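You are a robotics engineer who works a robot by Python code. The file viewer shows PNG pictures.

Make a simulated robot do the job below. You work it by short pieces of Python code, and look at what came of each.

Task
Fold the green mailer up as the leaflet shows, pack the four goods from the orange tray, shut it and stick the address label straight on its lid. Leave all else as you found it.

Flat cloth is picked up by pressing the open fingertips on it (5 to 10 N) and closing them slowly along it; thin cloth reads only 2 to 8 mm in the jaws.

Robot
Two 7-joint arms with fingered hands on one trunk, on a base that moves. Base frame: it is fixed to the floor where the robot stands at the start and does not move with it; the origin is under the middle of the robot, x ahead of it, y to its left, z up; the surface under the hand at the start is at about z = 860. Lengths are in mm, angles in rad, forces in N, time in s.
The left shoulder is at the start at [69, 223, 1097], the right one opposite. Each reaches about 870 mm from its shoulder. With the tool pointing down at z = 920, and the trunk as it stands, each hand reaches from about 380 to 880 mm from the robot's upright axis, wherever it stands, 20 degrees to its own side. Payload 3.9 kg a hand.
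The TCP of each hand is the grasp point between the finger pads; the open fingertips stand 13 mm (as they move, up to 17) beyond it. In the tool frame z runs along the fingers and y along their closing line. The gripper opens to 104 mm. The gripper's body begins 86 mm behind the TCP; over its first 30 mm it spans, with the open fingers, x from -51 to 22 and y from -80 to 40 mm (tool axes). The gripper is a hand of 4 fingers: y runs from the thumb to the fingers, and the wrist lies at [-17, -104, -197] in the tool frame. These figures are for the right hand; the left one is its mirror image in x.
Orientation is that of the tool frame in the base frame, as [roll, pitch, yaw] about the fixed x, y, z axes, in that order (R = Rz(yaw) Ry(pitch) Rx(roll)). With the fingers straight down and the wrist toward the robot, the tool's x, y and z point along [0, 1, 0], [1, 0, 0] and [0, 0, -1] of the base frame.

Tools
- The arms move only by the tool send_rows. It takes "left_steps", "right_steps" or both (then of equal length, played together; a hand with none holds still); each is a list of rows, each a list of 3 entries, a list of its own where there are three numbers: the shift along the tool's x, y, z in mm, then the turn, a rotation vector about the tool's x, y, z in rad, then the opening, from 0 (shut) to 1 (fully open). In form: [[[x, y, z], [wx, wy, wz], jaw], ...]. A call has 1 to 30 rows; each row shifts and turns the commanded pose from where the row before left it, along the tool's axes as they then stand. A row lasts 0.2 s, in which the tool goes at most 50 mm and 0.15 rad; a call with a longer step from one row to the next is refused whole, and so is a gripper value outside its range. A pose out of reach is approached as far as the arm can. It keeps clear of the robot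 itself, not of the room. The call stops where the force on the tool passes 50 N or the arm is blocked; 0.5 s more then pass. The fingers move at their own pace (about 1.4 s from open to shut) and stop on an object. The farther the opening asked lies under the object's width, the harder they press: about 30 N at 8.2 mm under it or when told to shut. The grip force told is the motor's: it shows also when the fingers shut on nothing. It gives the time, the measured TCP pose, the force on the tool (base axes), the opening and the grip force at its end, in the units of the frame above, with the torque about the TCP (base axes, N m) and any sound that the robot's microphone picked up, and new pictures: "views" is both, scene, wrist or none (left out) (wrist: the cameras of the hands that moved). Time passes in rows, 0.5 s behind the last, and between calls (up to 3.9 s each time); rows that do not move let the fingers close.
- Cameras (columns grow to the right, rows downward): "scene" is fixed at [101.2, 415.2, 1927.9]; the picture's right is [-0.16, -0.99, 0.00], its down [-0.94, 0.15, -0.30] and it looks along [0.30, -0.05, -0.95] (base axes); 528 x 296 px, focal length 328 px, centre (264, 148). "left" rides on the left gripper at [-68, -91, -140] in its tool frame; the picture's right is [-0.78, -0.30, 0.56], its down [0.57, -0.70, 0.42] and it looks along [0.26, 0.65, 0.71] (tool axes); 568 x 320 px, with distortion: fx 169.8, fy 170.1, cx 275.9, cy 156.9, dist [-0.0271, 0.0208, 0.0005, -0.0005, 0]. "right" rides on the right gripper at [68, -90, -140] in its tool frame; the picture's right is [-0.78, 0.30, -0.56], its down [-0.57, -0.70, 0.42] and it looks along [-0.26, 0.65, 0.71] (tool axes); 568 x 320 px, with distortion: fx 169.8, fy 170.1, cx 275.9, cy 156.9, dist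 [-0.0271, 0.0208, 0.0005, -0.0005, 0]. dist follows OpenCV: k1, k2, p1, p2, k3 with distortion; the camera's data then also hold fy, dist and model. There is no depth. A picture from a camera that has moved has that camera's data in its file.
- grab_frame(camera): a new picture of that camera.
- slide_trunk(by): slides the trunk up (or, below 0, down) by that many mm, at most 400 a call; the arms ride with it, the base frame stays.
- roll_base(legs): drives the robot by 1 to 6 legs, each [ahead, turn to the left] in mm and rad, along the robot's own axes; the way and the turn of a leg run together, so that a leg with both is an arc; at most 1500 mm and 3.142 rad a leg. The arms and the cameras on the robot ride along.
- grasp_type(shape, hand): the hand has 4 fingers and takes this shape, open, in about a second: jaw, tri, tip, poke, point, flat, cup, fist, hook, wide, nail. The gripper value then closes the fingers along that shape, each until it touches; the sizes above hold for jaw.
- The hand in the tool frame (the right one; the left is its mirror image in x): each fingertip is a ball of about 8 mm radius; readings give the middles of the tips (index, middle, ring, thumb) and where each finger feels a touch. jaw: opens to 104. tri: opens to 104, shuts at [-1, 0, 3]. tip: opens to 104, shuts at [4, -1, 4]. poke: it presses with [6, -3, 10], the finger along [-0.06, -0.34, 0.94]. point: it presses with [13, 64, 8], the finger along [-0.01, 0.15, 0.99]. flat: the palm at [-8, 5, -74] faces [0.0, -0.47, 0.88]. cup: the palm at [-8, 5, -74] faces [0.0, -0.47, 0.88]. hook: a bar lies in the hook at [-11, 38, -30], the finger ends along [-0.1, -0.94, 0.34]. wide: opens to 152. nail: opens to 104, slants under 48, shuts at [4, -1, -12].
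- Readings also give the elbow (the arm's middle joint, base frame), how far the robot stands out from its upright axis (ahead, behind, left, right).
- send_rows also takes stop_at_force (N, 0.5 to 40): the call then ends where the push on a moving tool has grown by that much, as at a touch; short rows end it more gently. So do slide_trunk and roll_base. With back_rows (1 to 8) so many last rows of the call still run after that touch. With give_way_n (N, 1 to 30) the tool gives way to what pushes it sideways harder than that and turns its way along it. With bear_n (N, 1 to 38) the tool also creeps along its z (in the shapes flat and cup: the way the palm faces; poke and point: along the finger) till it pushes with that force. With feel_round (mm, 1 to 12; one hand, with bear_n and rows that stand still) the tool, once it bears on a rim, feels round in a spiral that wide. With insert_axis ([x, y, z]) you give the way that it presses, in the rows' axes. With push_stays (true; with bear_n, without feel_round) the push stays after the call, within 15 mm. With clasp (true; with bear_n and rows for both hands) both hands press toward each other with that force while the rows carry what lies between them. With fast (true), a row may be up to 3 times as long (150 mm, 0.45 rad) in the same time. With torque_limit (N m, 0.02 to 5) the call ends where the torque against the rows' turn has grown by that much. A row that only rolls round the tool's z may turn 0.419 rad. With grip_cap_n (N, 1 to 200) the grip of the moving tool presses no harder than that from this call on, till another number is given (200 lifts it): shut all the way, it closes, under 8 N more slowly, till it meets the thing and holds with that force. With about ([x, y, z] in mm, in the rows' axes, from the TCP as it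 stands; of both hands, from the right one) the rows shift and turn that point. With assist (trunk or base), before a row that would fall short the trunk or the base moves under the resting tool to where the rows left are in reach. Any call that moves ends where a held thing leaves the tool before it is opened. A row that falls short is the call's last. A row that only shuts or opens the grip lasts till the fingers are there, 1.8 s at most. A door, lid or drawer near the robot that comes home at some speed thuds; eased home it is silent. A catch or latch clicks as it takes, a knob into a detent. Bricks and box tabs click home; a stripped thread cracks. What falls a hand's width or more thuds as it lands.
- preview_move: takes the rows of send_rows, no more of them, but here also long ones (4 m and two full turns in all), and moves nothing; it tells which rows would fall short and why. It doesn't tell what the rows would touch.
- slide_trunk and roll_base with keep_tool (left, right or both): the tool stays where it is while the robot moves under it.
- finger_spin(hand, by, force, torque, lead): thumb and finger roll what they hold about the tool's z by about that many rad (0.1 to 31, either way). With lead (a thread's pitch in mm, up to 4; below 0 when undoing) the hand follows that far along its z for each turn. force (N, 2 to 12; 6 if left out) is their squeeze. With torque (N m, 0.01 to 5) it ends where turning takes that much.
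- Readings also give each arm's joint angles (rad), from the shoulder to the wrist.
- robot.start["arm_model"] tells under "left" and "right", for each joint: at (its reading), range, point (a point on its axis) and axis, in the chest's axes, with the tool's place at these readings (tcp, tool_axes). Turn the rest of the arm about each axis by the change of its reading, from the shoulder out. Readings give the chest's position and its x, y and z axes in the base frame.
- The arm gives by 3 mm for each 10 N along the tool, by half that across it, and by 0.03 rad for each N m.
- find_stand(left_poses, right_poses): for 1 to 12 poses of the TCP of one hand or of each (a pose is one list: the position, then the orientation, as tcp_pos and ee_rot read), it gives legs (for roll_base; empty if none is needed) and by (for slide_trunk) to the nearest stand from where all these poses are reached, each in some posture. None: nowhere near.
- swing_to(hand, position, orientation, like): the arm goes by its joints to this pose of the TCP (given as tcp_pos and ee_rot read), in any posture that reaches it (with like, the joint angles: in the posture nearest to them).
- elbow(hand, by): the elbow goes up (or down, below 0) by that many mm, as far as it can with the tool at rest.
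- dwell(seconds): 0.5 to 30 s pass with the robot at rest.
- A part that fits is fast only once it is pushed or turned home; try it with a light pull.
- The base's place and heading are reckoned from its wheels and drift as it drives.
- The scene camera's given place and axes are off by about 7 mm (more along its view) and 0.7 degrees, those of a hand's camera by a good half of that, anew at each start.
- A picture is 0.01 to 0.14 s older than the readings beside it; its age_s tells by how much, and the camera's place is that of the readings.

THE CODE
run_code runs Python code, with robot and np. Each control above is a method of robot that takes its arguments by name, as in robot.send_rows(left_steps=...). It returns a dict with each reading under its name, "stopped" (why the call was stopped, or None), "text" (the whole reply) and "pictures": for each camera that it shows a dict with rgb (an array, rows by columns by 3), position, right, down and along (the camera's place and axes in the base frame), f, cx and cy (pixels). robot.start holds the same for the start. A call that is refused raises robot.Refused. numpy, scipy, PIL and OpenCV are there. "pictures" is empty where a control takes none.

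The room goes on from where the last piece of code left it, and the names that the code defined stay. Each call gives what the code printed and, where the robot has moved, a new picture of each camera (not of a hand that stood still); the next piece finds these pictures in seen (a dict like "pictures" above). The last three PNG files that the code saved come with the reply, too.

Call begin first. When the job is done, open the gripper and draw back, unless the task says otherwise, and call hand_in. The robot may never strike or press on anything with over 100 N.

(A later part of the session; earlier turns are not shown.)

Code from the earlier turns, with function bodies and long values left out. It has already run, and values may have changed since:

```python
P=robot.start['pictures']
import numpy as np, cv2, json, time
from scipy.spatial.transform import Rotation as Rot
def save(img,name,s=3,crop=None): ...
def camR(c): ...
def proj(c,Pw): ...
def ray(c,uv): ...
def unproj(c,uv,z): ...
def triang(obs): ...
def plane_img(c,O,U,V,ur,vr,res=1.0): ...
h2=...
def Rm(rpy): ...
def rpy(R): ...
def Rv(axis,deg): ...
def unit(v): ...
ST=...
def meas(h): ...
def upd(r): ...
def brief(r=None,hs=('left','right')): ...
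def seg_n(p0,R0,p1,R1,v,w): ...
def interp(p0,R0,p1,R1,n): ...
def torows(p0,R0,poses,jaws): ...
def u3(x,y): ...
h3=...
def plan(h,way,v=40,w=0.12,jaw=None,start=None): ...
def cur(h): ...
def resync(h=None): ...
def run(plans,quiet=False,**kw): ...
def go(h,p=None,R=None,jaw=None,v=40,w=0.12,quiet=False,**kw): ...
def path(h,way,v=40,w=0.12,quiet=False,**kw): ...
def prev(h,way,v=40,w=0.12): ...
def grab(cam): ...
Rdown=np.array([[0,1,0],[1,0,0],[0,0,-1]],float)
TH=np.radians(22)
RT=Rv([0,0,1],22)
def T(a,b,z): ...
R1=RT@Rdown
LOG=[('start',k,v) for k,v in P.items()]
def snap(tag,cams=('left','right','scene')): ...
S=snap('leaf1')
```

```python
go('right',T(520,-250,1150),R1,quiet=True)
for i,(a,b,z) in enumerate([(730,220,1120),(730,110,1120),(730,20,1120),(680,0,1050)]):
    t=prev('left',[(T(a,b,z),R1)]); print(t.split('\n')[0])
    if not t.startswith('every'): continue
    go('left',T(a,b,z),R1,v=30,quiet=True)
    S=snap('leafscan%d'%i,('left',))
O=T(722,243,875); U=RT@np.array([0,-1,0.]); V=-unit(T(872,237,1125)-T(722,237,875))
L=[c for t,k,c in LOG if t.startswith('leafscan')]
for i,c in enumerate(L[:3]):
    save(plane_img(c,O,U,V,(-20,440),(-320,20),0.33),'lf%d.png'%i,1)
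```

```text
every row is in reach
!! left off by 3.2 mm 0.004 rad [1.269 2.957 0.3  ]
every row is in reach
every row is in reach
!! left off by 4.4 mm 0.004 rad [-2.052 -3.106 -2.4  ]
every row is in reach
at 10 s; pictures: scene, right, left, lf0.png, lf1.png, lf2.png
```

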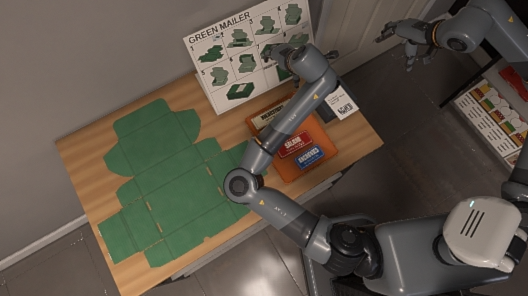

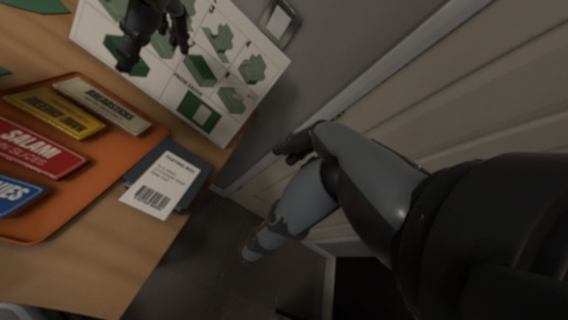

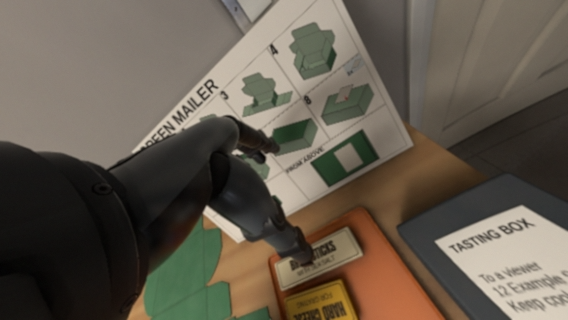

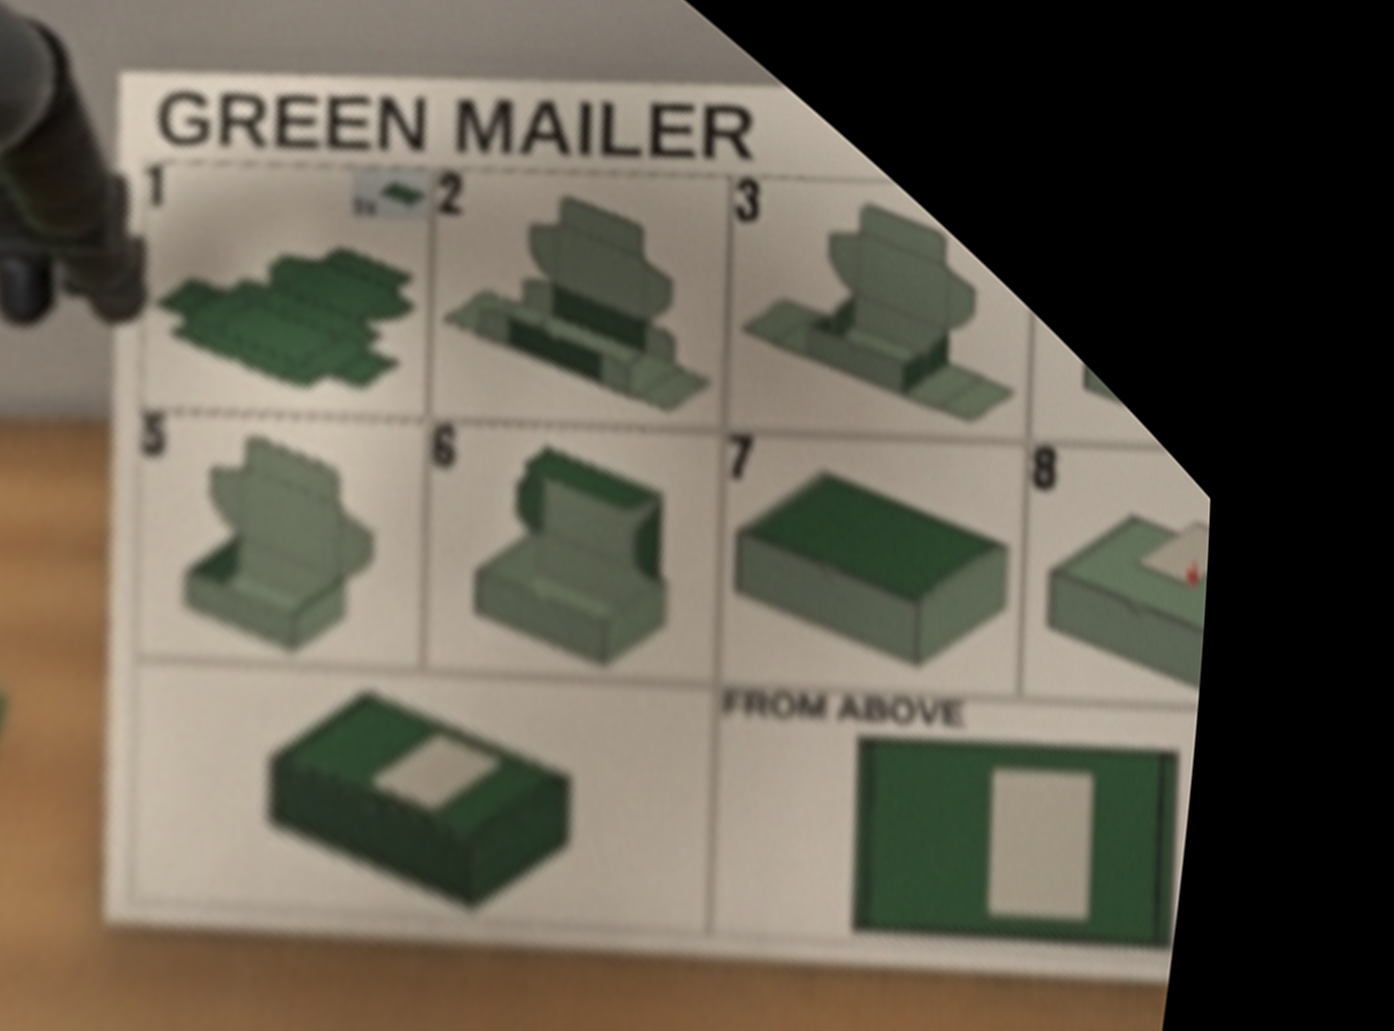

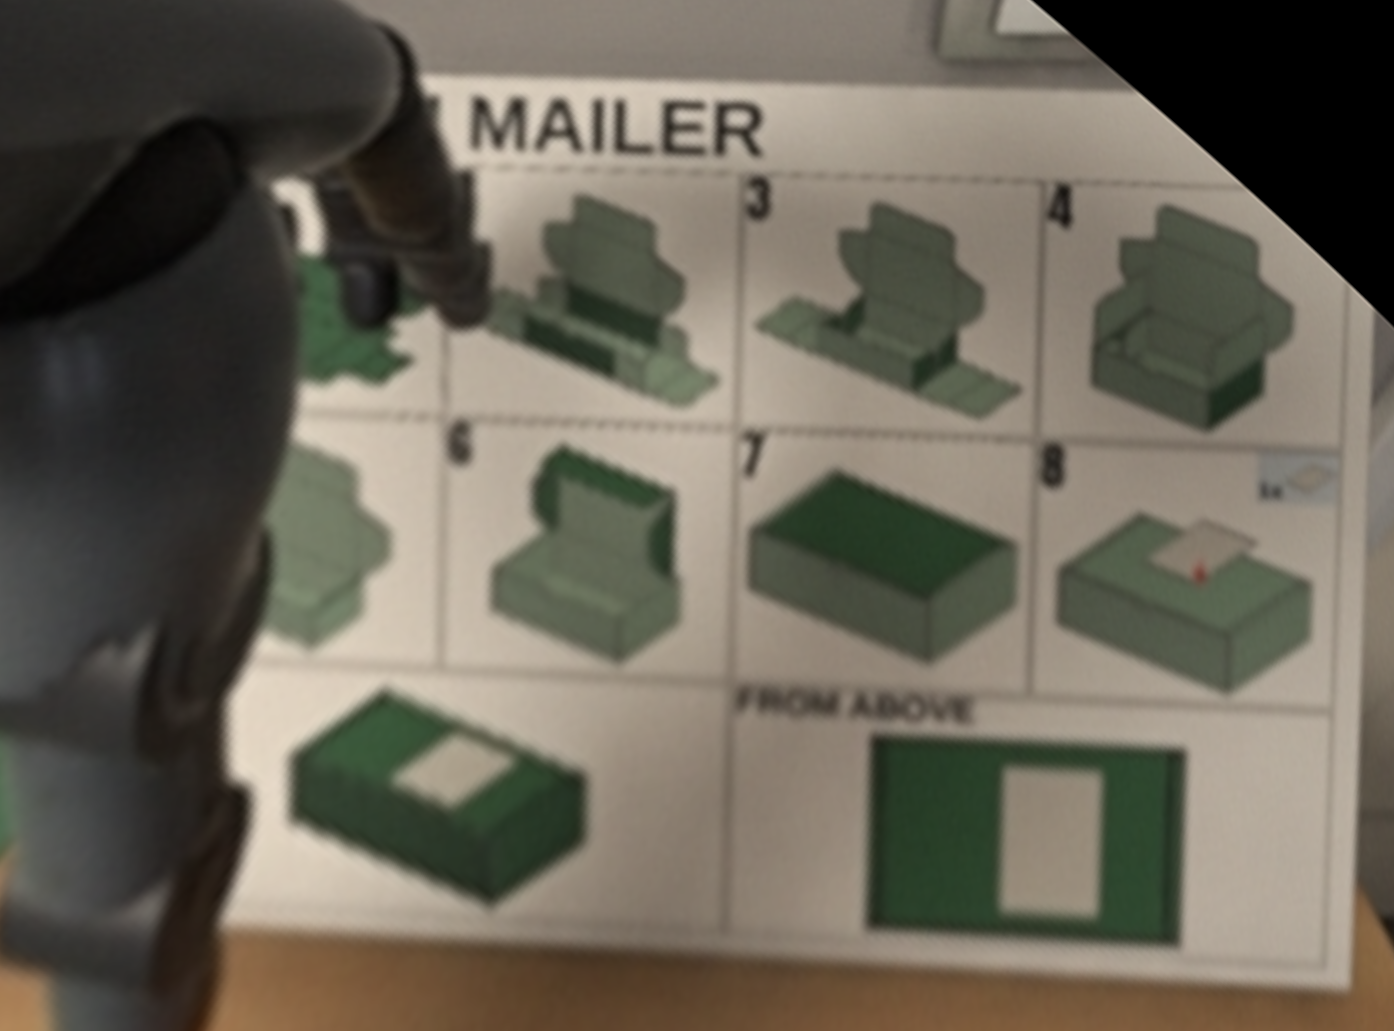

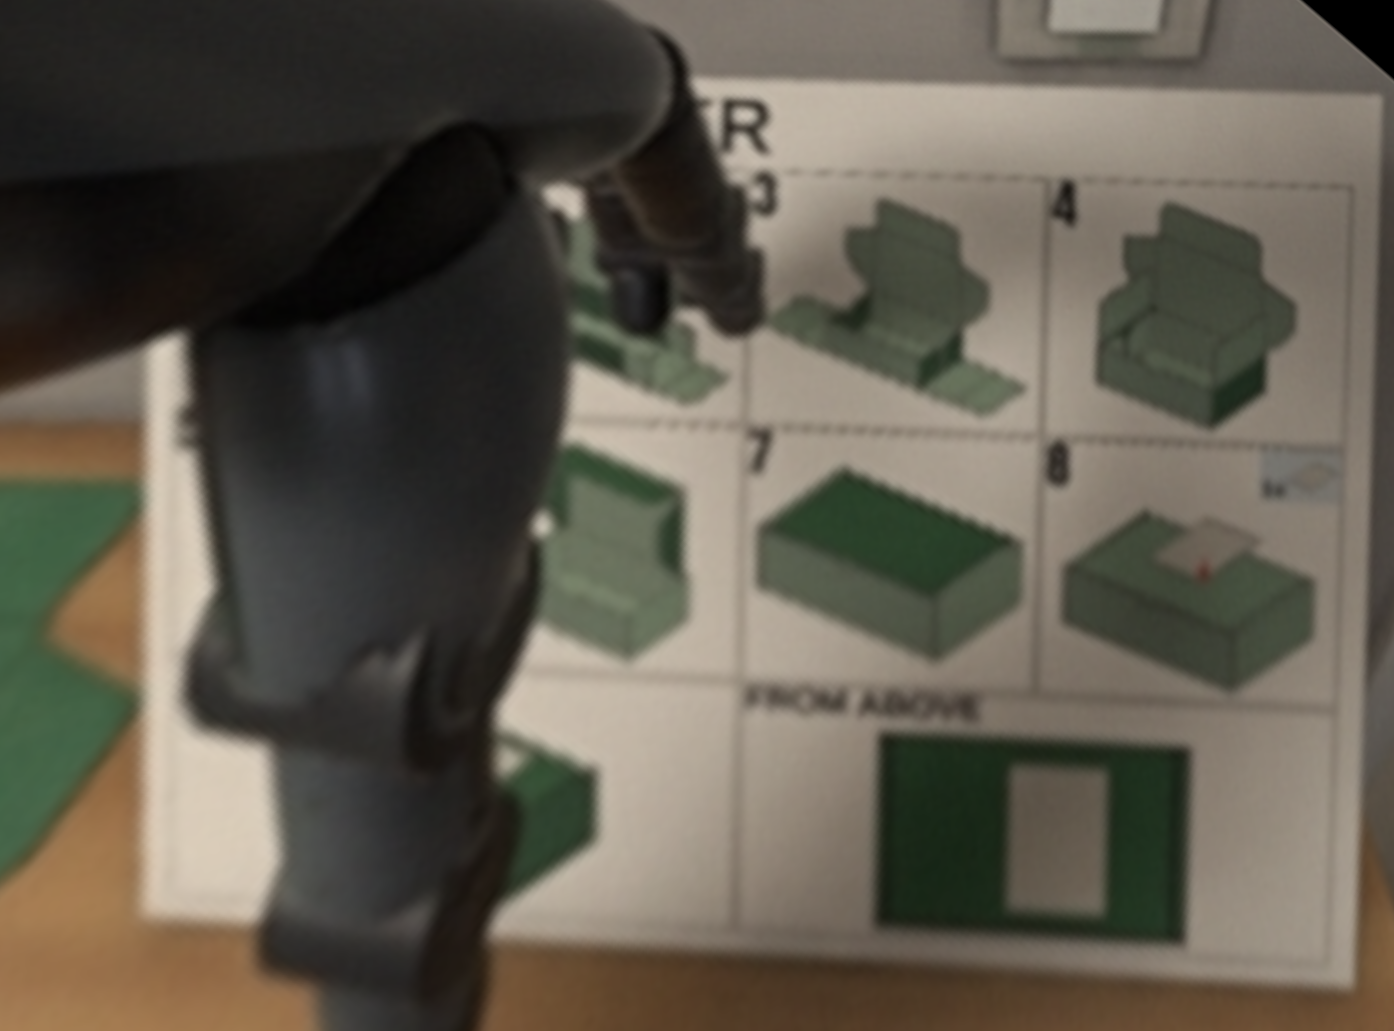

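```python
go('left',T(600,60,1130),R1,quiet=True)
go('left',T(520,350,1130),R1,quiet=True)
S=snap('blank0',('left',))
Rl=Rv([0,0,1],85)@Rdown
print(prev('left',[([250,620,1150],Rl)]))
Rl2=Rv([0,0,1],125)@Rdown
print(prev('left',[([250,620,1150],Rl),([50,650,1150],Rl2)]))
save(S['left']['rgb'],'l.png',3)
```

```text
!! left off by 4.9 mm 0.007 rad [-0.234  2.005  4.5  ]
!! left off by 4.1 mm 0.005 rad [ 0.877 -0.11  -4.   ]
every row is in reach
left fingertips at the last pose, as now bent (base frame): [[265.0, 675.0, 1148.0], [243.0, 678.0, 1147.0], [219.0, 680.0, 1151.0], [243.0, 557.0, 1150.0]]
left hand would fall short: row 11, 12, 13, 14, 15, 16 (row 11: joint 2, 6 at its end (1 is at the shoulder); short by 17.0 mm and 0.052 rad; another posture of the arm reaches the last pose; with assist the robot looks for a place from which the rows are in reach)
left fingertips at the last pose, as now bent (base frame): [[24.0, 702.0, 1148.0], [5.0, 689.0, 1147.0], [-15.0, 675.0, 1151.0], [83.0, 598.0, 1150.0]]
at 14 s; pictures: scene, left, l.png
```

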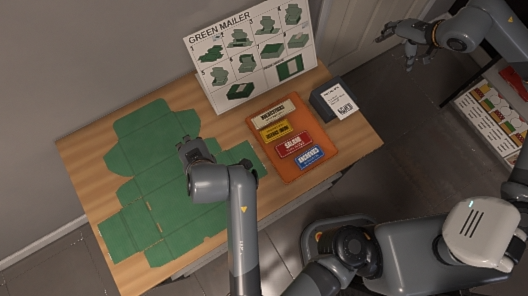

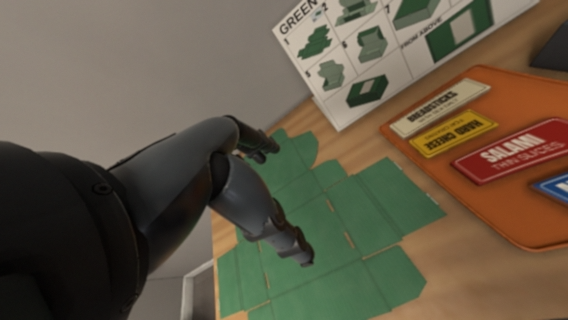

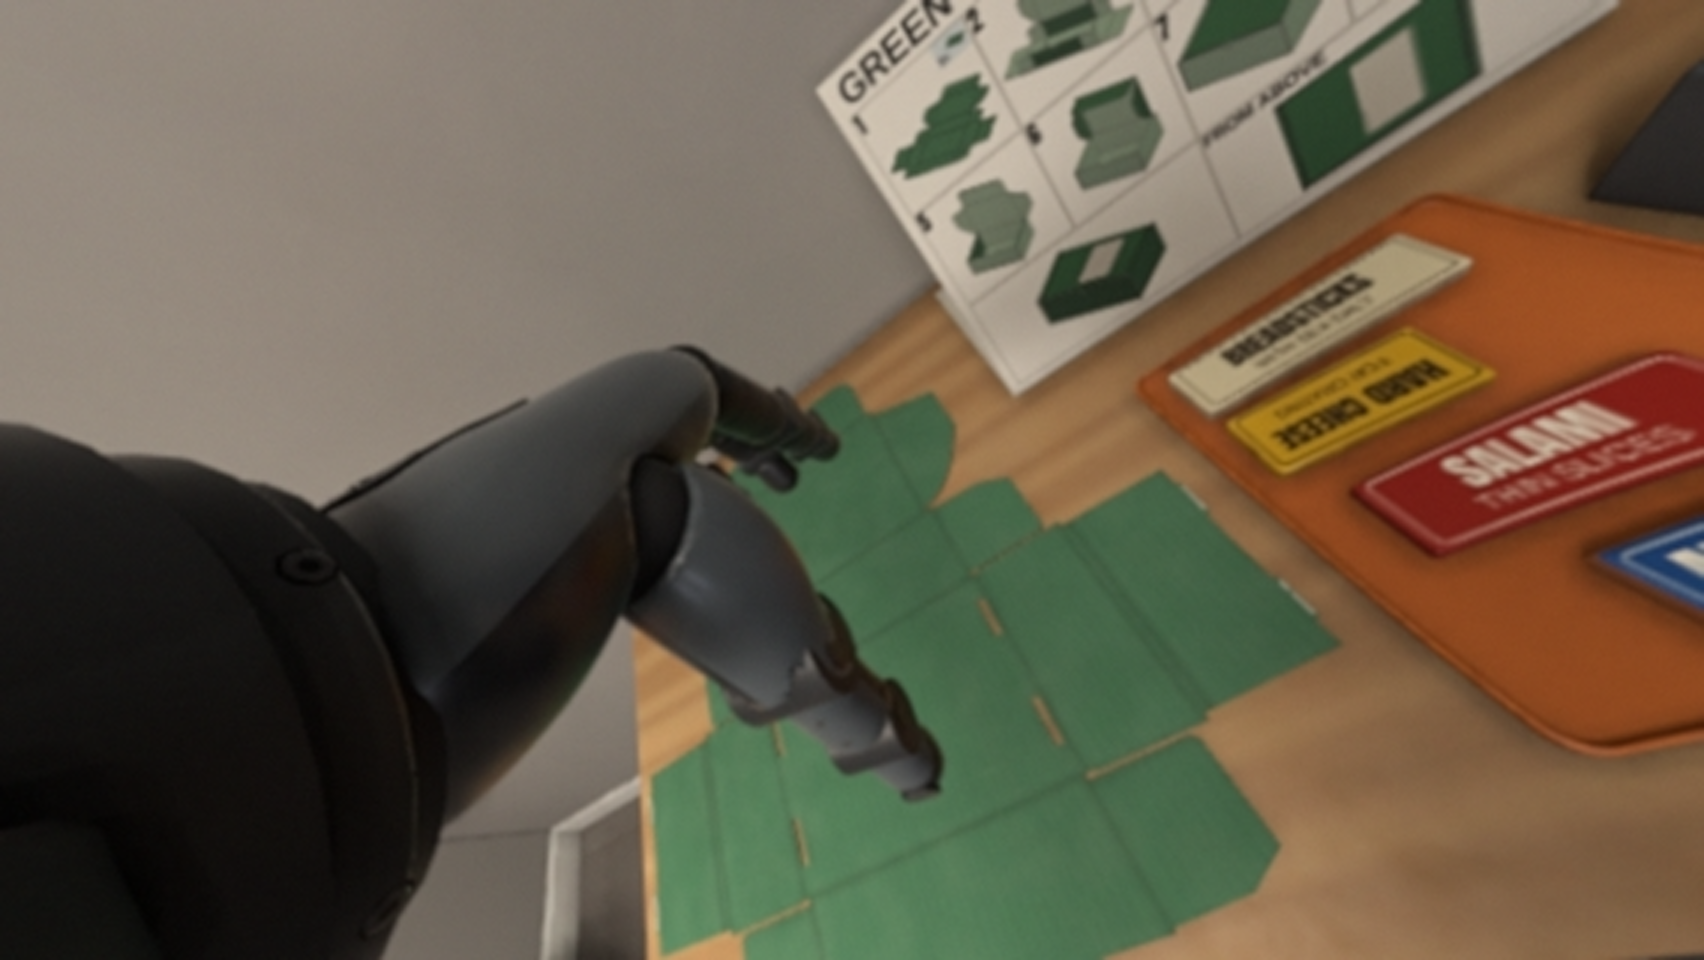

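```python
h3=h3.replace("e>3+0.4*F","e>8+0.4*F"); exec(h3); open('/workdir/h3.py','w').write(h3)
upd(robot.dwell(seconds=0.5)); brief(); resync()
go('left',[250,620,1150],Rl,quiet=True)
S=snap('floor0',('left',)); save(S['left']['rgb'],'l.png',2)
Rl2=Rv([0,0,1],100)@Rdown@Rv([1,0,0],0)
t=prev('left',[([100,720,1150],Rl2)]); print(t)
if t.startswith('every'):
    go('left',[100,720,1150],Rl2)
    S=snap('floor1',('left',)); save(S['left']['rgb'],'l2.png',2)
```

```text
t 14.7 stopped: None
  left p [352.4, 518.8, 1126.0] r [3.14, 0.0, 1.959] F [0.4, 0.5, -0.9] open 103.9 g 0.1 q [1.599, 2.56, -1.19, 2.232, 1.824, -1.304, 0.487]
  right p [575.1, -38.9, 1149.8] r [3.141, 0.0, 1.954] F [-0.5, 0.1, -0.2] open 103.3 g 0.0 q [1.684, 0.986, -0.944, 1.459, -1.642, 1.478, -2.649]
!! left off by 96.5 mm 0.710 rad [ 67.3 -67.4 -15.5]
left hand would fall short: row 1, 2, 3, 4, 5 (row 1: joint 2 at its end (1 is at the shoulder); short by 28.0 mm and 0.087 rad; another posture of the arm reaches the last pose; with assist the robot looks for a place from which the rows are in reach)
left fingertips at the last pose, as now bent (base frame): [[100.0, 778.0, 1148.0], [78.0, 775.0, 1147.0], [54.0, 771.0, 1151.0], [109.0, 659.0, 1150.0]]
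at 16 s; pictures: scene, left, l.png
```

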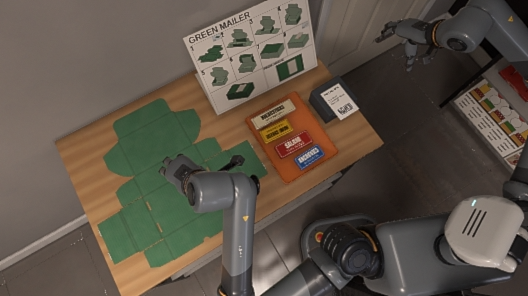

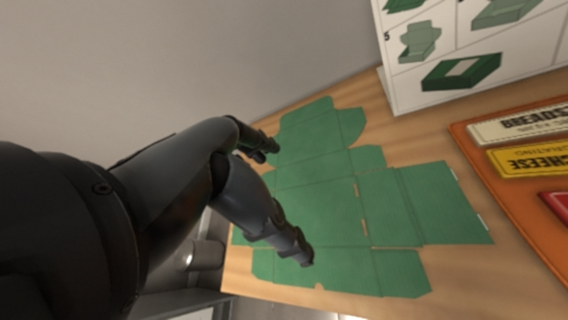

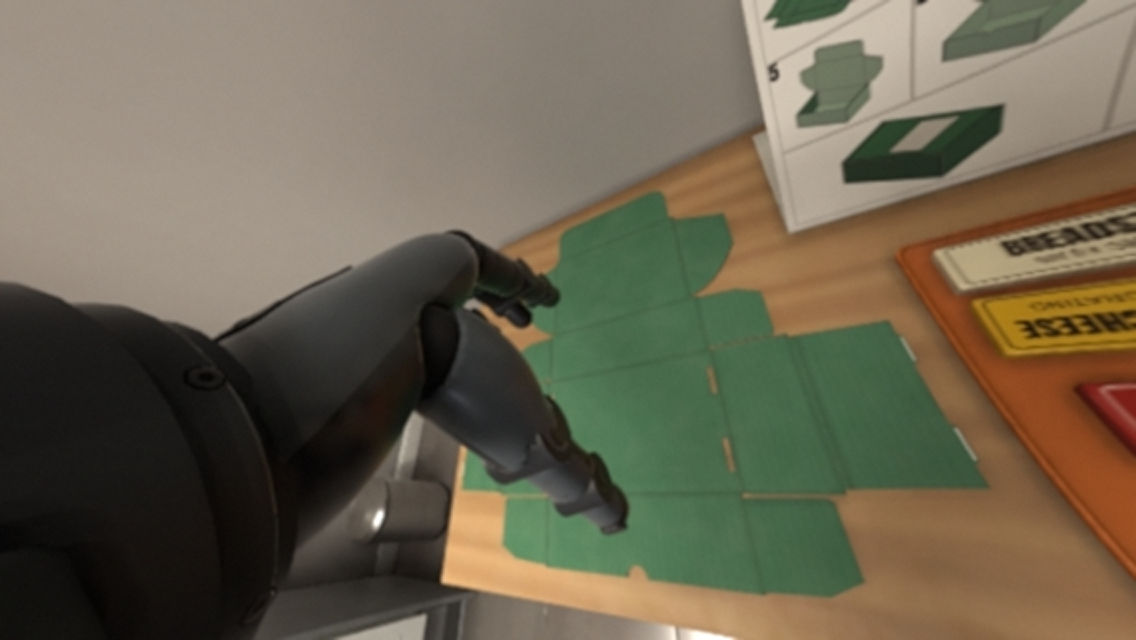

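```python
h4 = r'''
from scipy.optimize import least_squares
AM=robot.start['arm_model']
def _rot(a,t):
    x,y,z=a; K=np.array([[0,-z,y],[z,0,-x],[-y,x,0]]); return np.eye(3)+np.sin(t)*K+(1-np.cos(t))*K@K
KM={h:dict(at=np.array(AM[h]['at']),rng=np.array(AM[h]['range']),pt=np.array(AM[h]['point']),ax=np.array([unit(a) for a in AM[h]['axis']]),tcp=np.array(AM[h]['tcp']),R=np.array(AM[h]['tool_axes']).T) for h in ('left','right')}
def fk(h,q,full=False):
    m=KM[h]; R=np.eye(3); t=np.zeros(3); pts=[]; axs=[]
    for i in range(7):
        pts.append(R@m['pt'][i]+t); axs.append(R@m['ax'][i])
        Ri=_rot(m['ax'][i],q[i]-m['at'][i]); ti=m['pt'][i]-Ri@m['pt'][i]
        t=R@ti+t; R=R@Ri
    p=R@m['tcp']+t; Rt=R@m['R']
    return (p,Rt,np.array(pts),np.array(axs)) if full else (p,Rt)
def chest():
    r=ST['last']; return np.array(r['chest position']),np.array(r['chest axes']).T
def qnow(h): return np.array(ST['last'][h+'_joint angles'])
def logR(R):
    c=np.clip((np.trace(R)-1)/2,-1,1); t=np.arccos(c)
    v=np.array([R[2,1]-R[1,2],R[0,2]-R[2,0],R[1,0]-R[0,1]])
    if t<1e-6: return v/2
    if t>3.1: return Rot.from_matrix(R).as_rotvec()
    return v*t/(2*np.sin(t))
def ik(h,p,R,q0,ch=None,it=60,cent=0.15):
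    cp,cR=ch if ch is not None else chest()
    p=cR.T@(np.asarray(p)-cp); R=cR.T@R
    m=KM[h]; q=np.array(q0,float); lo,hi=m['rng'].T; mid=(lo+hi)/2; half=(hi-lo)/2
    for k in range(it):
        pp,RR,pts,axs=fk(h,q,True)
        e=np.r_[(p-pp)/300,logR(R@RR.T)]
        J=np.vstack([np.cross(axs,pp-pts).T/300,axs.T])
        free=np.ones(7,bool)
        for _ in range(3):
            Jf=J*free
            Jp=Jf.T@np.linalg.inv(Jf@Jf.T+1e-4*np.eye(6))
            dq=Jp@e
            if cent and k<it-8:
                g=-((q-mid)/half)**5*cent*free
                dq=dq+(np.eye(7)-Jp@Jf)@g
            s=np.abs(dq).max()
            if s>0.4: dq*=0.4/s
            bad=((q+dq<lo)&(q<=lo+1e-6))|((q+dq>hi)&(q>=hi-1e-6))
            if not bad.any(): break
            free&=~bad
        q=np.clip(q+dq,lo,hi)
        if s<1e-4: break
    pp,RR=fk(h,q)
    return q,np.linalg.norm(p-pp),np.linalg.norm(logR(R@RR.T)),np.minimum(q-lo,hi-q).min()
def ikall(h,p,R,ch=None,n=20,seed=0):
    rg=np.random.default_rng(seed); lo,hi=KM[h]['rng'].T; out=[]
    for i in range(n):
        q,e,ea,mg=ik(h,p,R,lo+(hi-lo)*rg.uniform(.1,.9,7),ch,it=80)
        if e<1 and ea<0.01 and not any(np.abs(q-o[0]).max()<0.35 for o in out): out.append((q,mg))
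    return sorted(out,key=lambda o:-o[1])
def armpts(h,q,ch=None):
    cp,cR=ch if ch is not None else chest()
    return fk(h,q,True)[2]@cR.T+cp
'''
open('/workdir/h4.py','w').write(h4); exec(h4)
for h in ('left','right'):
    p,R=fk(h,qnow(h)); cp,cR=chest(); pm,Rmm=meas(h)
    print(h,cR@p+cp,pm,logR(cR@R@Rmm.T),cp,qnow(h))
ch0=(np.array([0,0,1097.]),np.eye(3))
t0=time.time()
for p in ([550,100,900],[550,250,950],[450,250,1100]):
    for q,mg in ikall('left',p,Rdown,ch0): print(p,q,round(mg,2),armpts('left',q,ch0)[3])
print(time.time()-t0)
import os; print(os.cpu_count())
try:
    import mujoco; print('mujoco')
except Exception as e: print(e)
try:
    import matplotlib; print('mpl')
except Exception as e: print(e)
```

```text
left [ 315.526  552.187 1134.072] [ 317.3  552.6 1134.5] [-0.     0.002  0.   ] [  -0.1   -0.1 1096.7] [ 2.162  2.56  -1.559  2.279  1.415 -1.724  0.799]
right [ 574.918  -38.943 1149.541] [ 575.5  -39.1 1149.6] [-0.001  0.002 -0.   ] [  -0.1   -0.1 1096.7] [ 1.672  0.991 -0.949  1.475 -1.646  1.466 -2.642]
[550, 100, 900] [ 1.428  1.181 -1.301  1.934 -2.042  1.199 -1.958] 0.58 [ 295.359  419.554 1153.934]
[550, 100, 900] [ 1.031  1.086 -1.077  2.23   0.768 -1.427  1.37 ] 0.28 [ 285.872  427.901 1063.79 ]
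[550, 100, 900] [ 1.606  1.224 -1.691  2.258  0.901 -1.123  1.609] 0.26 [ 288.144  418.982 1183.622]
[550, 100, 900] [ 0.491  0.254 -0.451  2.088  0.102 -1.845  0.649] 0.16 [238.962 268.446 860.946]
[550, 250, 950] [ 0.974  1.569 -0.805  1.941 -1.82   1.121 -2.428] 0.57 [ 186.393  490.504 1144.658]
[550, 250, 950] [-0.634  2.322  0.562  2.198  1.312 -0.681  1.24 ] 0.24 [ 160.993  434.788 1269.519]
[550, 250, 950] [ 0.658  1.457 -0.571  2.275  1.041 -1.268  1.02 ] 0.24 [ 182.311  494.445 1093.334]
[550, 250, 950] [-0.689  2.355  0.614  1.819 -1.382  0.666 -2.45 ] 0.21 [ 170.709  428.801 1270.555]
[550, 250, 950] [ 1.521  1.685 -1.555  2.315  1.116 -0.973  1.167] 0.2 [ 172.803  484.439 1194.643]
[550, 250, 950] [ 2.439 -0.401  2.489  1.93  -1.326 -1.008 -1.093] 0.0 [ 251.344   -0.751 1235.549]
[450, 250, 1100] [ 0.316  1.953  0.196  2.042 -1.354  1.288 -2.514] 0.47 [  94.81   486.457 1218.618]
[450, 250, 1100] [ 1.317  1.931 -0.803  2.108 -1.391  1.305 -2.503] 0.4 [  98.639  489.668 1215.728]
[450, 250, 1100] [-0.367  1.892  0.939  2.376  1.675 -1.323  0.982] 0.14 [  89.775  491.67  1204.685]
[450, 250, 1100] [ 0.097  1.857  0.502  2.402  1.677 -1.359  0.988] 0.11 [  96.813  495.42  1195.107]
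[450, 250, 1100] [ 0.784  2.088 -0.22   2.446  1.808 -1.169  0.961] 0.07 [  65.396  474.426 1244.192]
[450, 250, 1100] [ 1.83   1.977 -1.284  2.502  1.665 -1.291  0.987] 0.01 [  85.398  490.589 1214.891]
[450, 250, 1100] [ 2.885 -0.401  2.432  2.106 -1.72  -1.22  -0.98 ] 0.0 [ 155.931  -18.135 1295.128]
[450, 250, 1100] [ 2.952 -0.401  2.445  2.479  1.506  1.185  1.805] 0.0 [ 139.974  -19.816 1299.815]
2.5986433029174805
2
mujoco
No module named 'matplotlib'
at 16 s; pictures: none, as the robot has not moved
```

```python
for yaw,p in ((110,[100,700,1180]),(130,[-50,700,1180])):
    R=Rv([0,0,1],yaw)@Rdown
    for q,mg in ikall('left',p,R): print(yaw,p,q,round(mg,2),armpts('left',q)[3])
```

```text
110 [100, 700, 1180] [ 1.854  0.805  1.295  1.54  -1.842 -1.335 -0.208] 0.67 [ 316.845  350.511 1241.83 ]
110 [100, 700, 1180] [1.877 0.761 1.229 1.921 1.348 1.298 2.575] 0.43 [ 321.308  336.803 1247.879]
110 [100, 700, 1180] [ 2.967  0.634  1.475  1.748  0.025  0.749 -2.9  ] 0.0 [ 116.195  251.236 1420.25 ]
130 [-50, 700, 1180] [ 1.813  1.132  1.219  1.457 -1.859 -1.328 -0.12 ] 0.68 [ 256.103  422.174 1239.219]
130 [-50, 700, 1180] [1.792 1.1   1.153 1.839 1.368 1.322 2.653] 0.35 [ 264.496  416.405 1236.998]
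130 [-50, 700, 1180] [ 2.948  0.744  1.167  1.691  0.064  0.77  -2.871] 0.02 [ 110.07   280.111 1415.487]
130 [-50, 700, 1180] [ 2.967  0.733  1.501  1.738  2.862 -0.766  0.777] 0.0 [ 114.654  279.434 1415.025]
at 16 s; pictures: none, as the robot has not moved
```

```python
c=P['scene']
for z in (150,250,350):
    print(z,[unproj(c,u3(*uv),z)[:2].round() for uv in [(905,720),(925,672),(1000,650),(1090,642),(1130,672),(935,885),(960,710)]])
print([ (RT.T@unproj(c,u3(*uv),0)).round() for uv in [(1020,545),(990,565),(735,725)]])
Rq=Rdown
for q,mg in ikall('left',[480,250,1150],Rq): print(q,round(mg,2),armpts('left',q)[3])
```

```text
150 [array([129., 213.]), array([204., 163.]), array([221.,  23.]), array([ 209., -138.]), array([ 147., -195.]), array([-138.,  214.]), array([131., 115.])]
250 [array([128., 225.]), array([198., 177.]), array([214.,  46.]), array([ 203., -107.]), array([ 145., -161.]), array([-124.,  226.]), array([129., 132.])]
350 [array([126., 236.]), array([193., 191.]), array([207.,  68.]), array([197., -76.]), array([ 142., -126.]), array([-111.,  237.]), array([127., 149.])]
[array([ 359., -247.,    0.]), array([ 357., -173.,    0.]), array([353., 412.,   0.])]
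[ 1.381  1.732 -0.731  1.903 -1.457  1.495 -2.54 ] 0.46 [ 152.802  485.678 1206.499]
[-0.355  2.058  0.974  2.163  1.8   -1.31   0.899] 0.35 [ 105.543  469.543 1244.873]
[ 0.006  2.117  0.602  2.18   1.873 -1.242  0.883] 0.33 [  93.977  461.091 1261.461]
[ 1.228  1.756 -0.536  2.275  1.686 -1.49   0.946] 0.24 [ 143.182  489.157 1201.664]
[ 1.909  1.833 -1.274  2.303  1.712 -1.39   0.936] 0.21 [ 123.556  483.4   1228.248]
[ 2.74  -0.401  2.231  1.914 -1.719 -1.367 -0.883] 0.0 [ 186.686  -12.015 1285.357]
[ 2.814 -0.401  2.252  2.29   1.449  1.321  1.913] 0.0 [ 169.796  -14.554 1292.562]
at 16 s; pictures: none, as the robot has not moved
```

```python
def swing(h,p,R,like):
    r=upd(robot.swing_to(hand=h,position=[float(x) for x in p],orientation=[float(x) for x in rpy(R)],like=[float(x) for x in like]))
    ST['cmd'][h]=None; brief(r,(h,)); return r
print(prev('right',[([480,-200,1170],Rdown)]))
go('right',[480,-200,1170],Rdown)
swing('left',[480,250,1190],Rdown,[1.381,1.732,-0.731,1.903,-1.457,1.495,-2.54])
print(ST['last']['stands out'])
```

```text
every row is in reach
right fingertips at the last pose, as now bent (base frame): [[540.0, -187.0, 1168.0], [541.0, -210.0, 1167.0], [541.0, -234.0, 1171.0], [421.0, -199.0, 1170.0]]
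t 17.6 stopped: None
  right p [483.5, -198.6, 1168.3] r [-3.14, 0.003, 1.571] F [-0.2, -0.3, 0.3] open 103.3 g 0.0 q [1.559, 1.55, -0.803, 1.871, -1.525, 1.614, -2.409]
t 23.8 stopped: None
  left p [479.3, 249.2, 1189.3] r [-3.138, -0.003, 1.568] F [-0.9, -0.6, 0.5] open 104.0 g 0.1 q [1.618, 1.695, -0.888, 1.813, -1.433, 1.574, -2.571]
[560.0, 235.0, 549.0, 535.0]
at 24 s; pictures: scene, right, left
```

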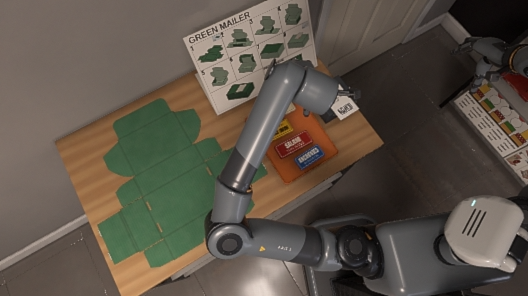

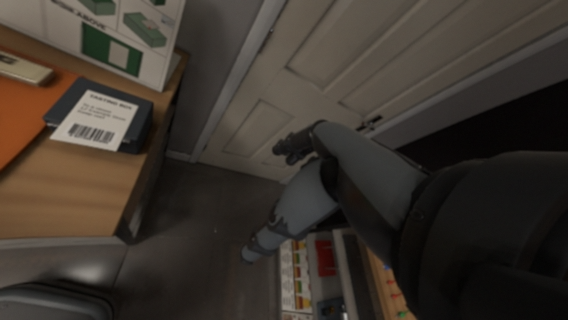

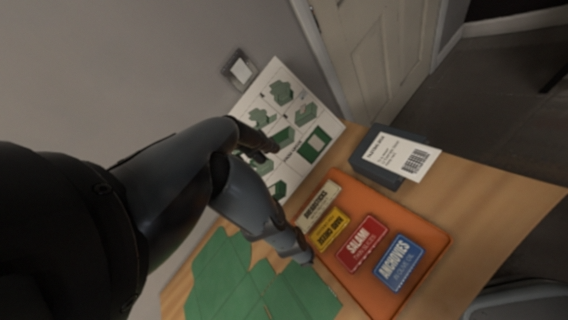

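```python
def roll(legs,**kw):
    r=upd(robot.roll_base(legs=[[float(a),float(b)] for a,b in legs],**kw)); resync(); print(r['stopped'],r['robot x, y, heading'],r['stands out']); return r
roll([[0,np.radians(60)]])
S=snap('turn1')
```

```text
None [0.9, 2.5, 1.02] [559.0, 235.0, 548.0, 535.0]
at 27 s; pictures: scene, right, left
```

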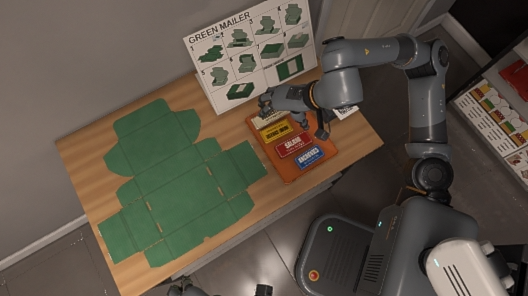

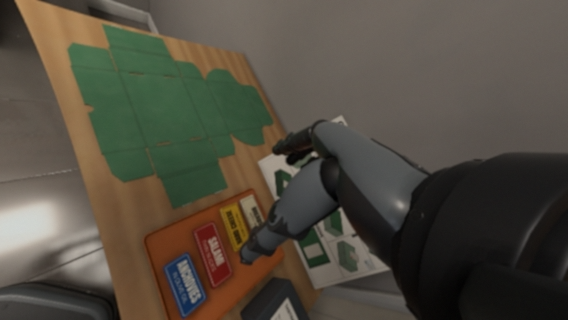

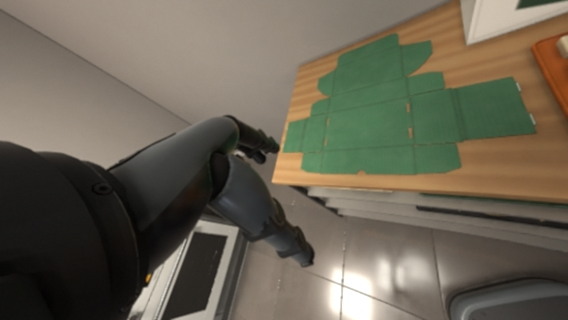

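```python
c=S['left']
print([(RT.T@unproj(c,uv,0)).round() for uv in [(250,240),(232,318),(338,215)]])
c=S['scene']; print(c['position'],c['right'])
im=plane_img(c,T(0,0,860),RT@[0,-1,0],RT@[-1,0,0],(-820,-150),(-950,-320),0.5)
save(im,'top.png',1)
```

```text
[array([  28., 1555.,    0.]), array([-549., 1539.,    0.]), array([374., 771.,   0.])]
[ 101.2  415.2 1927.9] [-0.157 -0.988  0.   ]
at 27 s; pictures: top.png
```

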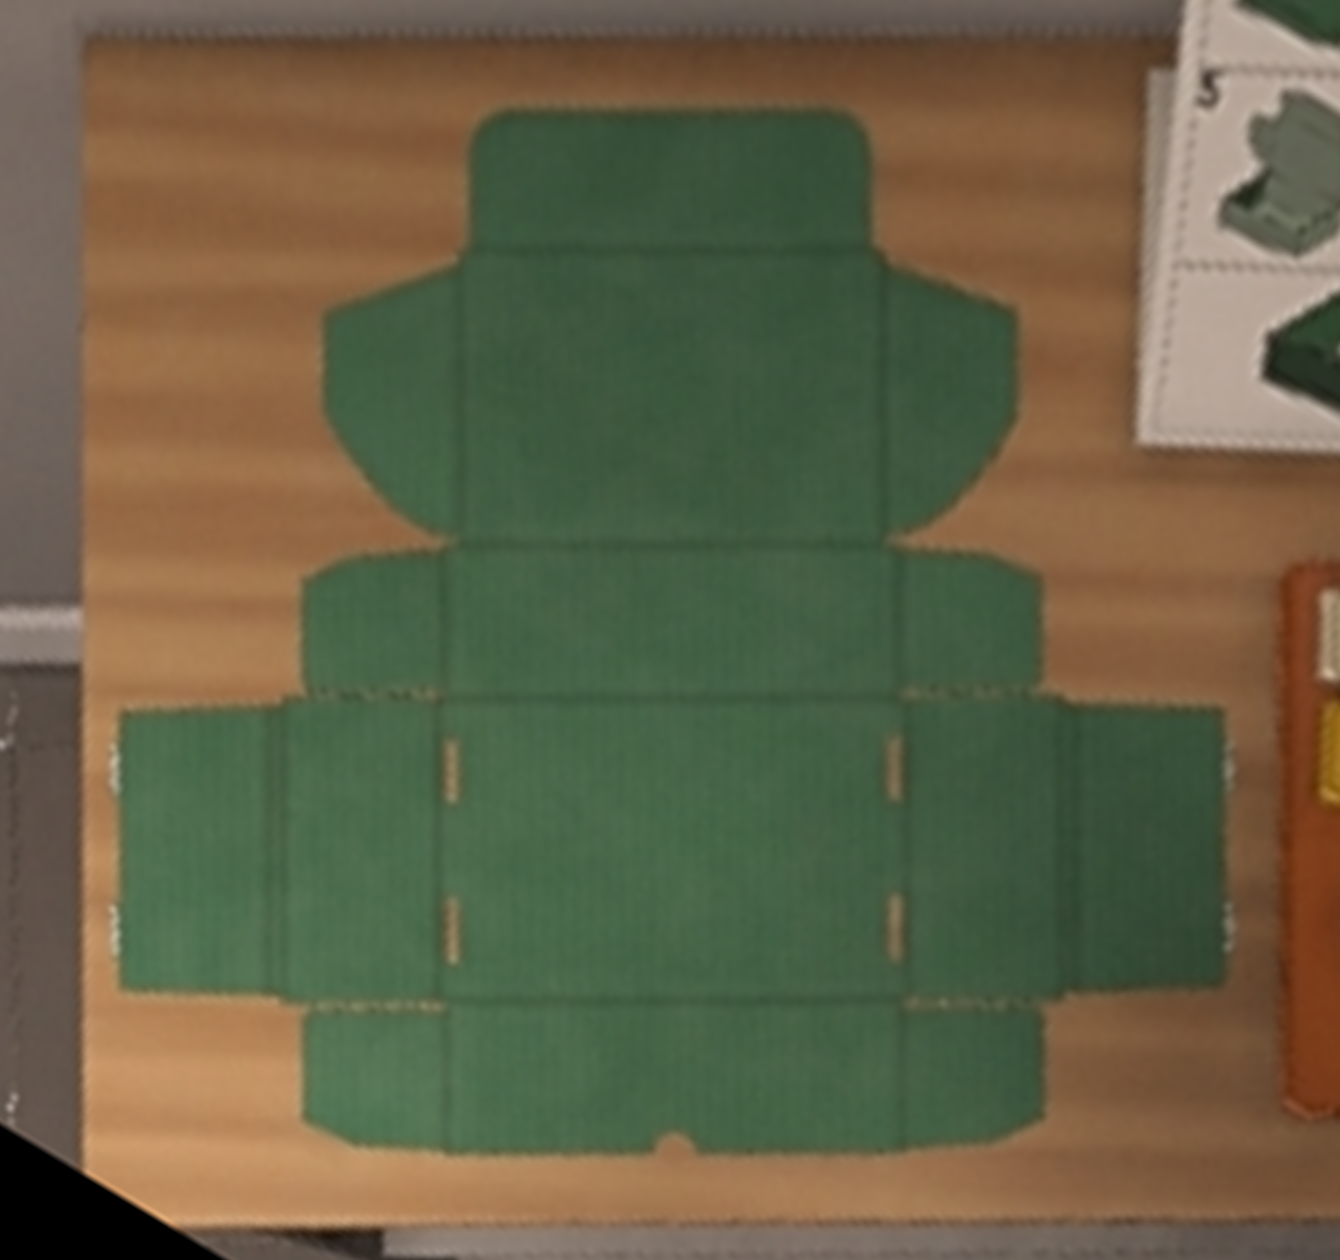

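```python
p,R=meas('left'); print(p)
Rl=Rv([0,0,1],58+110)@Rdown
pp=Rv([0,0,1],58)@np.array([430,420,1190])
t=prev('left',[(pp,Rl)]); print(t)
if t.startswith('every'):
    go('left',pp,Rl); S=snap('behind',('left',))
```

```text
[  41.3  537.9 1188.9]
left hand would fall short: row 15, 16 (row 15: joint 1, 3, 6 at its end (1 is at the shoulder); short by 12.0 mm and 0.105 rad; another posture of the arm reaches the last pose; with assist the robot looks for a place from which the rows are in reach)
left fingertips at the last pose, as now bent (base frame): [[-183.0, 612.0, 1189.0], [-189.0, 590.0, 1187.0], [-194.0, 566.0, 1191.0], [-69.0, 576.0, 1190.0]]
at 27 s; pictures: scene
```

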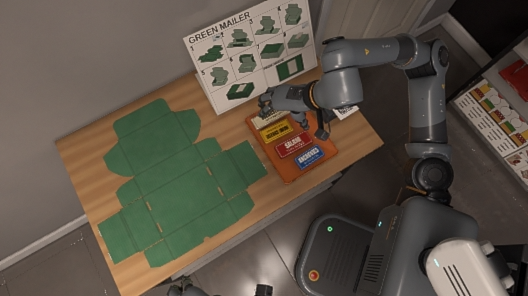

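```python
Rl=Rv([0,0,1],58+92)@Rdown
pp=Rv([0,0,1],58)@np.array([430,480,1190])
t=prev('left',[(pp,Rl)]); print(t)
if t.startswith('every'):
    go('left',pp,Rl); S=snap('behind',('left',)); save(S['left']['rgb'],'l.png',2)
```

```text
left hand would fall short: row 13, 14 (row 13: joint 1, 6 at its end (1 is at the shoulder); short by 6.0 mm and 0.035 rad; another posture of the arm reaches the last pose; with assist the robot looks for a place from which the rows are in reach)
left fingertips at the last pose, as now bent (base frame): [[-224.0, 660.0, 1188.0], [-237.0, 641.0, 1187.0], [-249.0, 620.0, 1191.0], [-127.0, 590.0, 1190.0]]
at 27 s; pictures: scene
```

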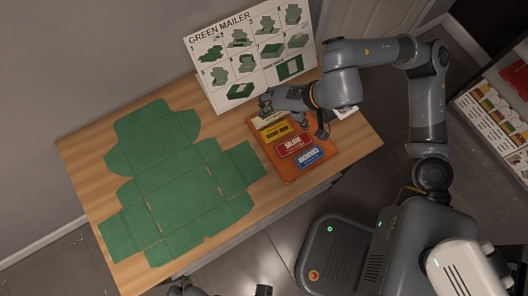

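```python
Rl=Rv([0,0,1],58+75)@Rdown
pp=Rv([0,0,1],58)@np.array([470,440,1190])
t=prev('left',[(pp,Rl)]); print(t)
if t.startswith('every'):
    go('left',pp,Rl); S=snap('behind',('left',)); save(S['left']['rgb'],'l.png',2)
```

```text
every row is in reach
left fingertips at the last pose, as now bent (base frame): [[-156.0, 684.0, 1188.0], [-173.0, 669.0, 1187.0], [-191.0, 653.0, 1191.0], [-83.0, 589.0, 1190.0]]
t 29.6 stopped: None
  left p [-122.1, 633.2, 1189.2] r [3.14, -0.004, -2.394] F [0.1, 0.6, 0.4] open 104.0 g 0.2 q [2.227, 1.731, -1.644, 1.59, -1.847, 2.014, -1.815]
at 30 s; pictures: scene, left, l.png
```

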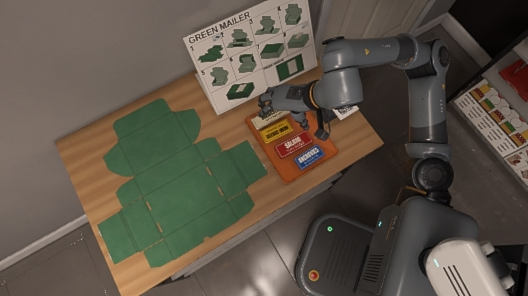

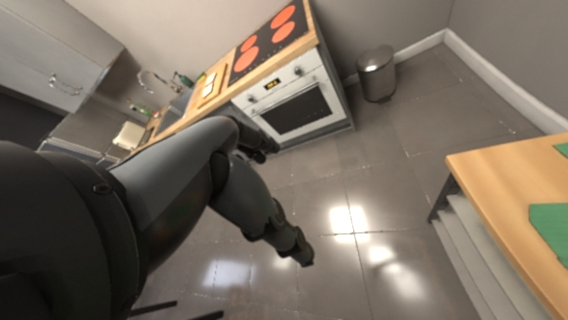

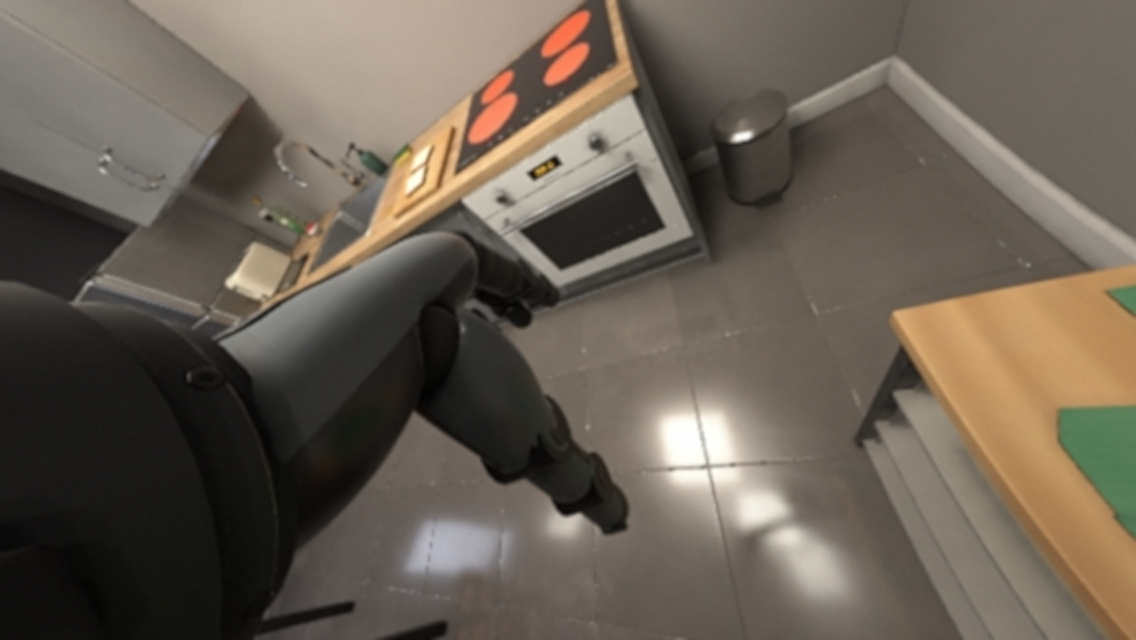

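```python
c=S['left']
print([(RT.T@unproj(c,uv,0)).round() for uv in [(177,303),(222,314),(355,130)]])
go('left',Rv([0,0,1],58.4)@np.array([520,220,1190]),Rv([0,0,1],58.4)@Rdown)
print(ST['last']['stands out'])
```

```text
[array([-1926.,   164.,     0.]), array([-1229.,   160.,     0.]), array([ 150., 1523.,    0.])]
t 32.4 stopped: None
  left p [84.6, 561.0, 1191.3] r [3.139, 0.0, 2.591] F [-0.3, -0.2, -0.3] open 104.0 g 0.1 q [2.189, 1.59, -1.59, 1.71, -1.377, 1.414, -2.555]
[598.0, 235.0, 528.0, 534.0]
at 32 s; pictures: scene, left
```

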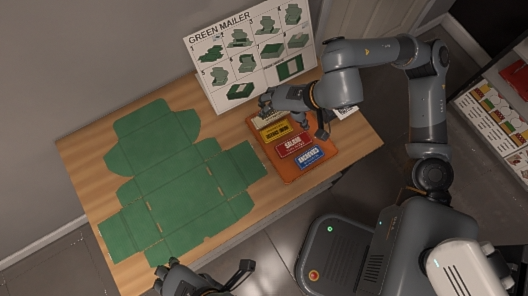

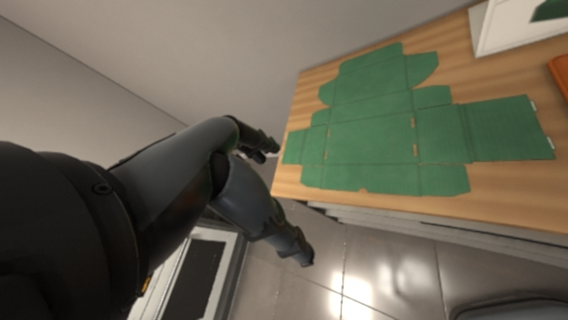

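```python
def drive_to(xy,head,back=False):
    x,y,th=ST['last']['robot x, y, heading']
    d=np.array(xy[:2])-[x,y]; a=np.arctan2(d[1],d[0]); L=np.linalg.norm(d)
    if back: a+=np.pi; L=-L
    w=lambda t:(t+np.pi)%(2*np.pi)-np.pi
    roll([[0,w(a-th)]])
    roll([[L,0]])
    roll([[0,w(head-ST['last']['robot x, y, heading'][2])]])
drive_to(T(-60,483,0),TH)
print(RT.T@np.r_[ST['last']['robot x, y, heading'][:2],0])
S=snap('stand')
```

```text
None [0.8, -2.6, 2.044] [598.0, 242.0, 528.0, 535.0]
None [-216.8, 436.6, 2.034] [600.0, 242.0, 528.0, 534.0]
None [-221.5, 435.4, 0.348] [598.0, 241.0, 528.0, 534.0]
[-42.268 486.671   0.   ]
at 43 s; pictures: scene, right, left
```

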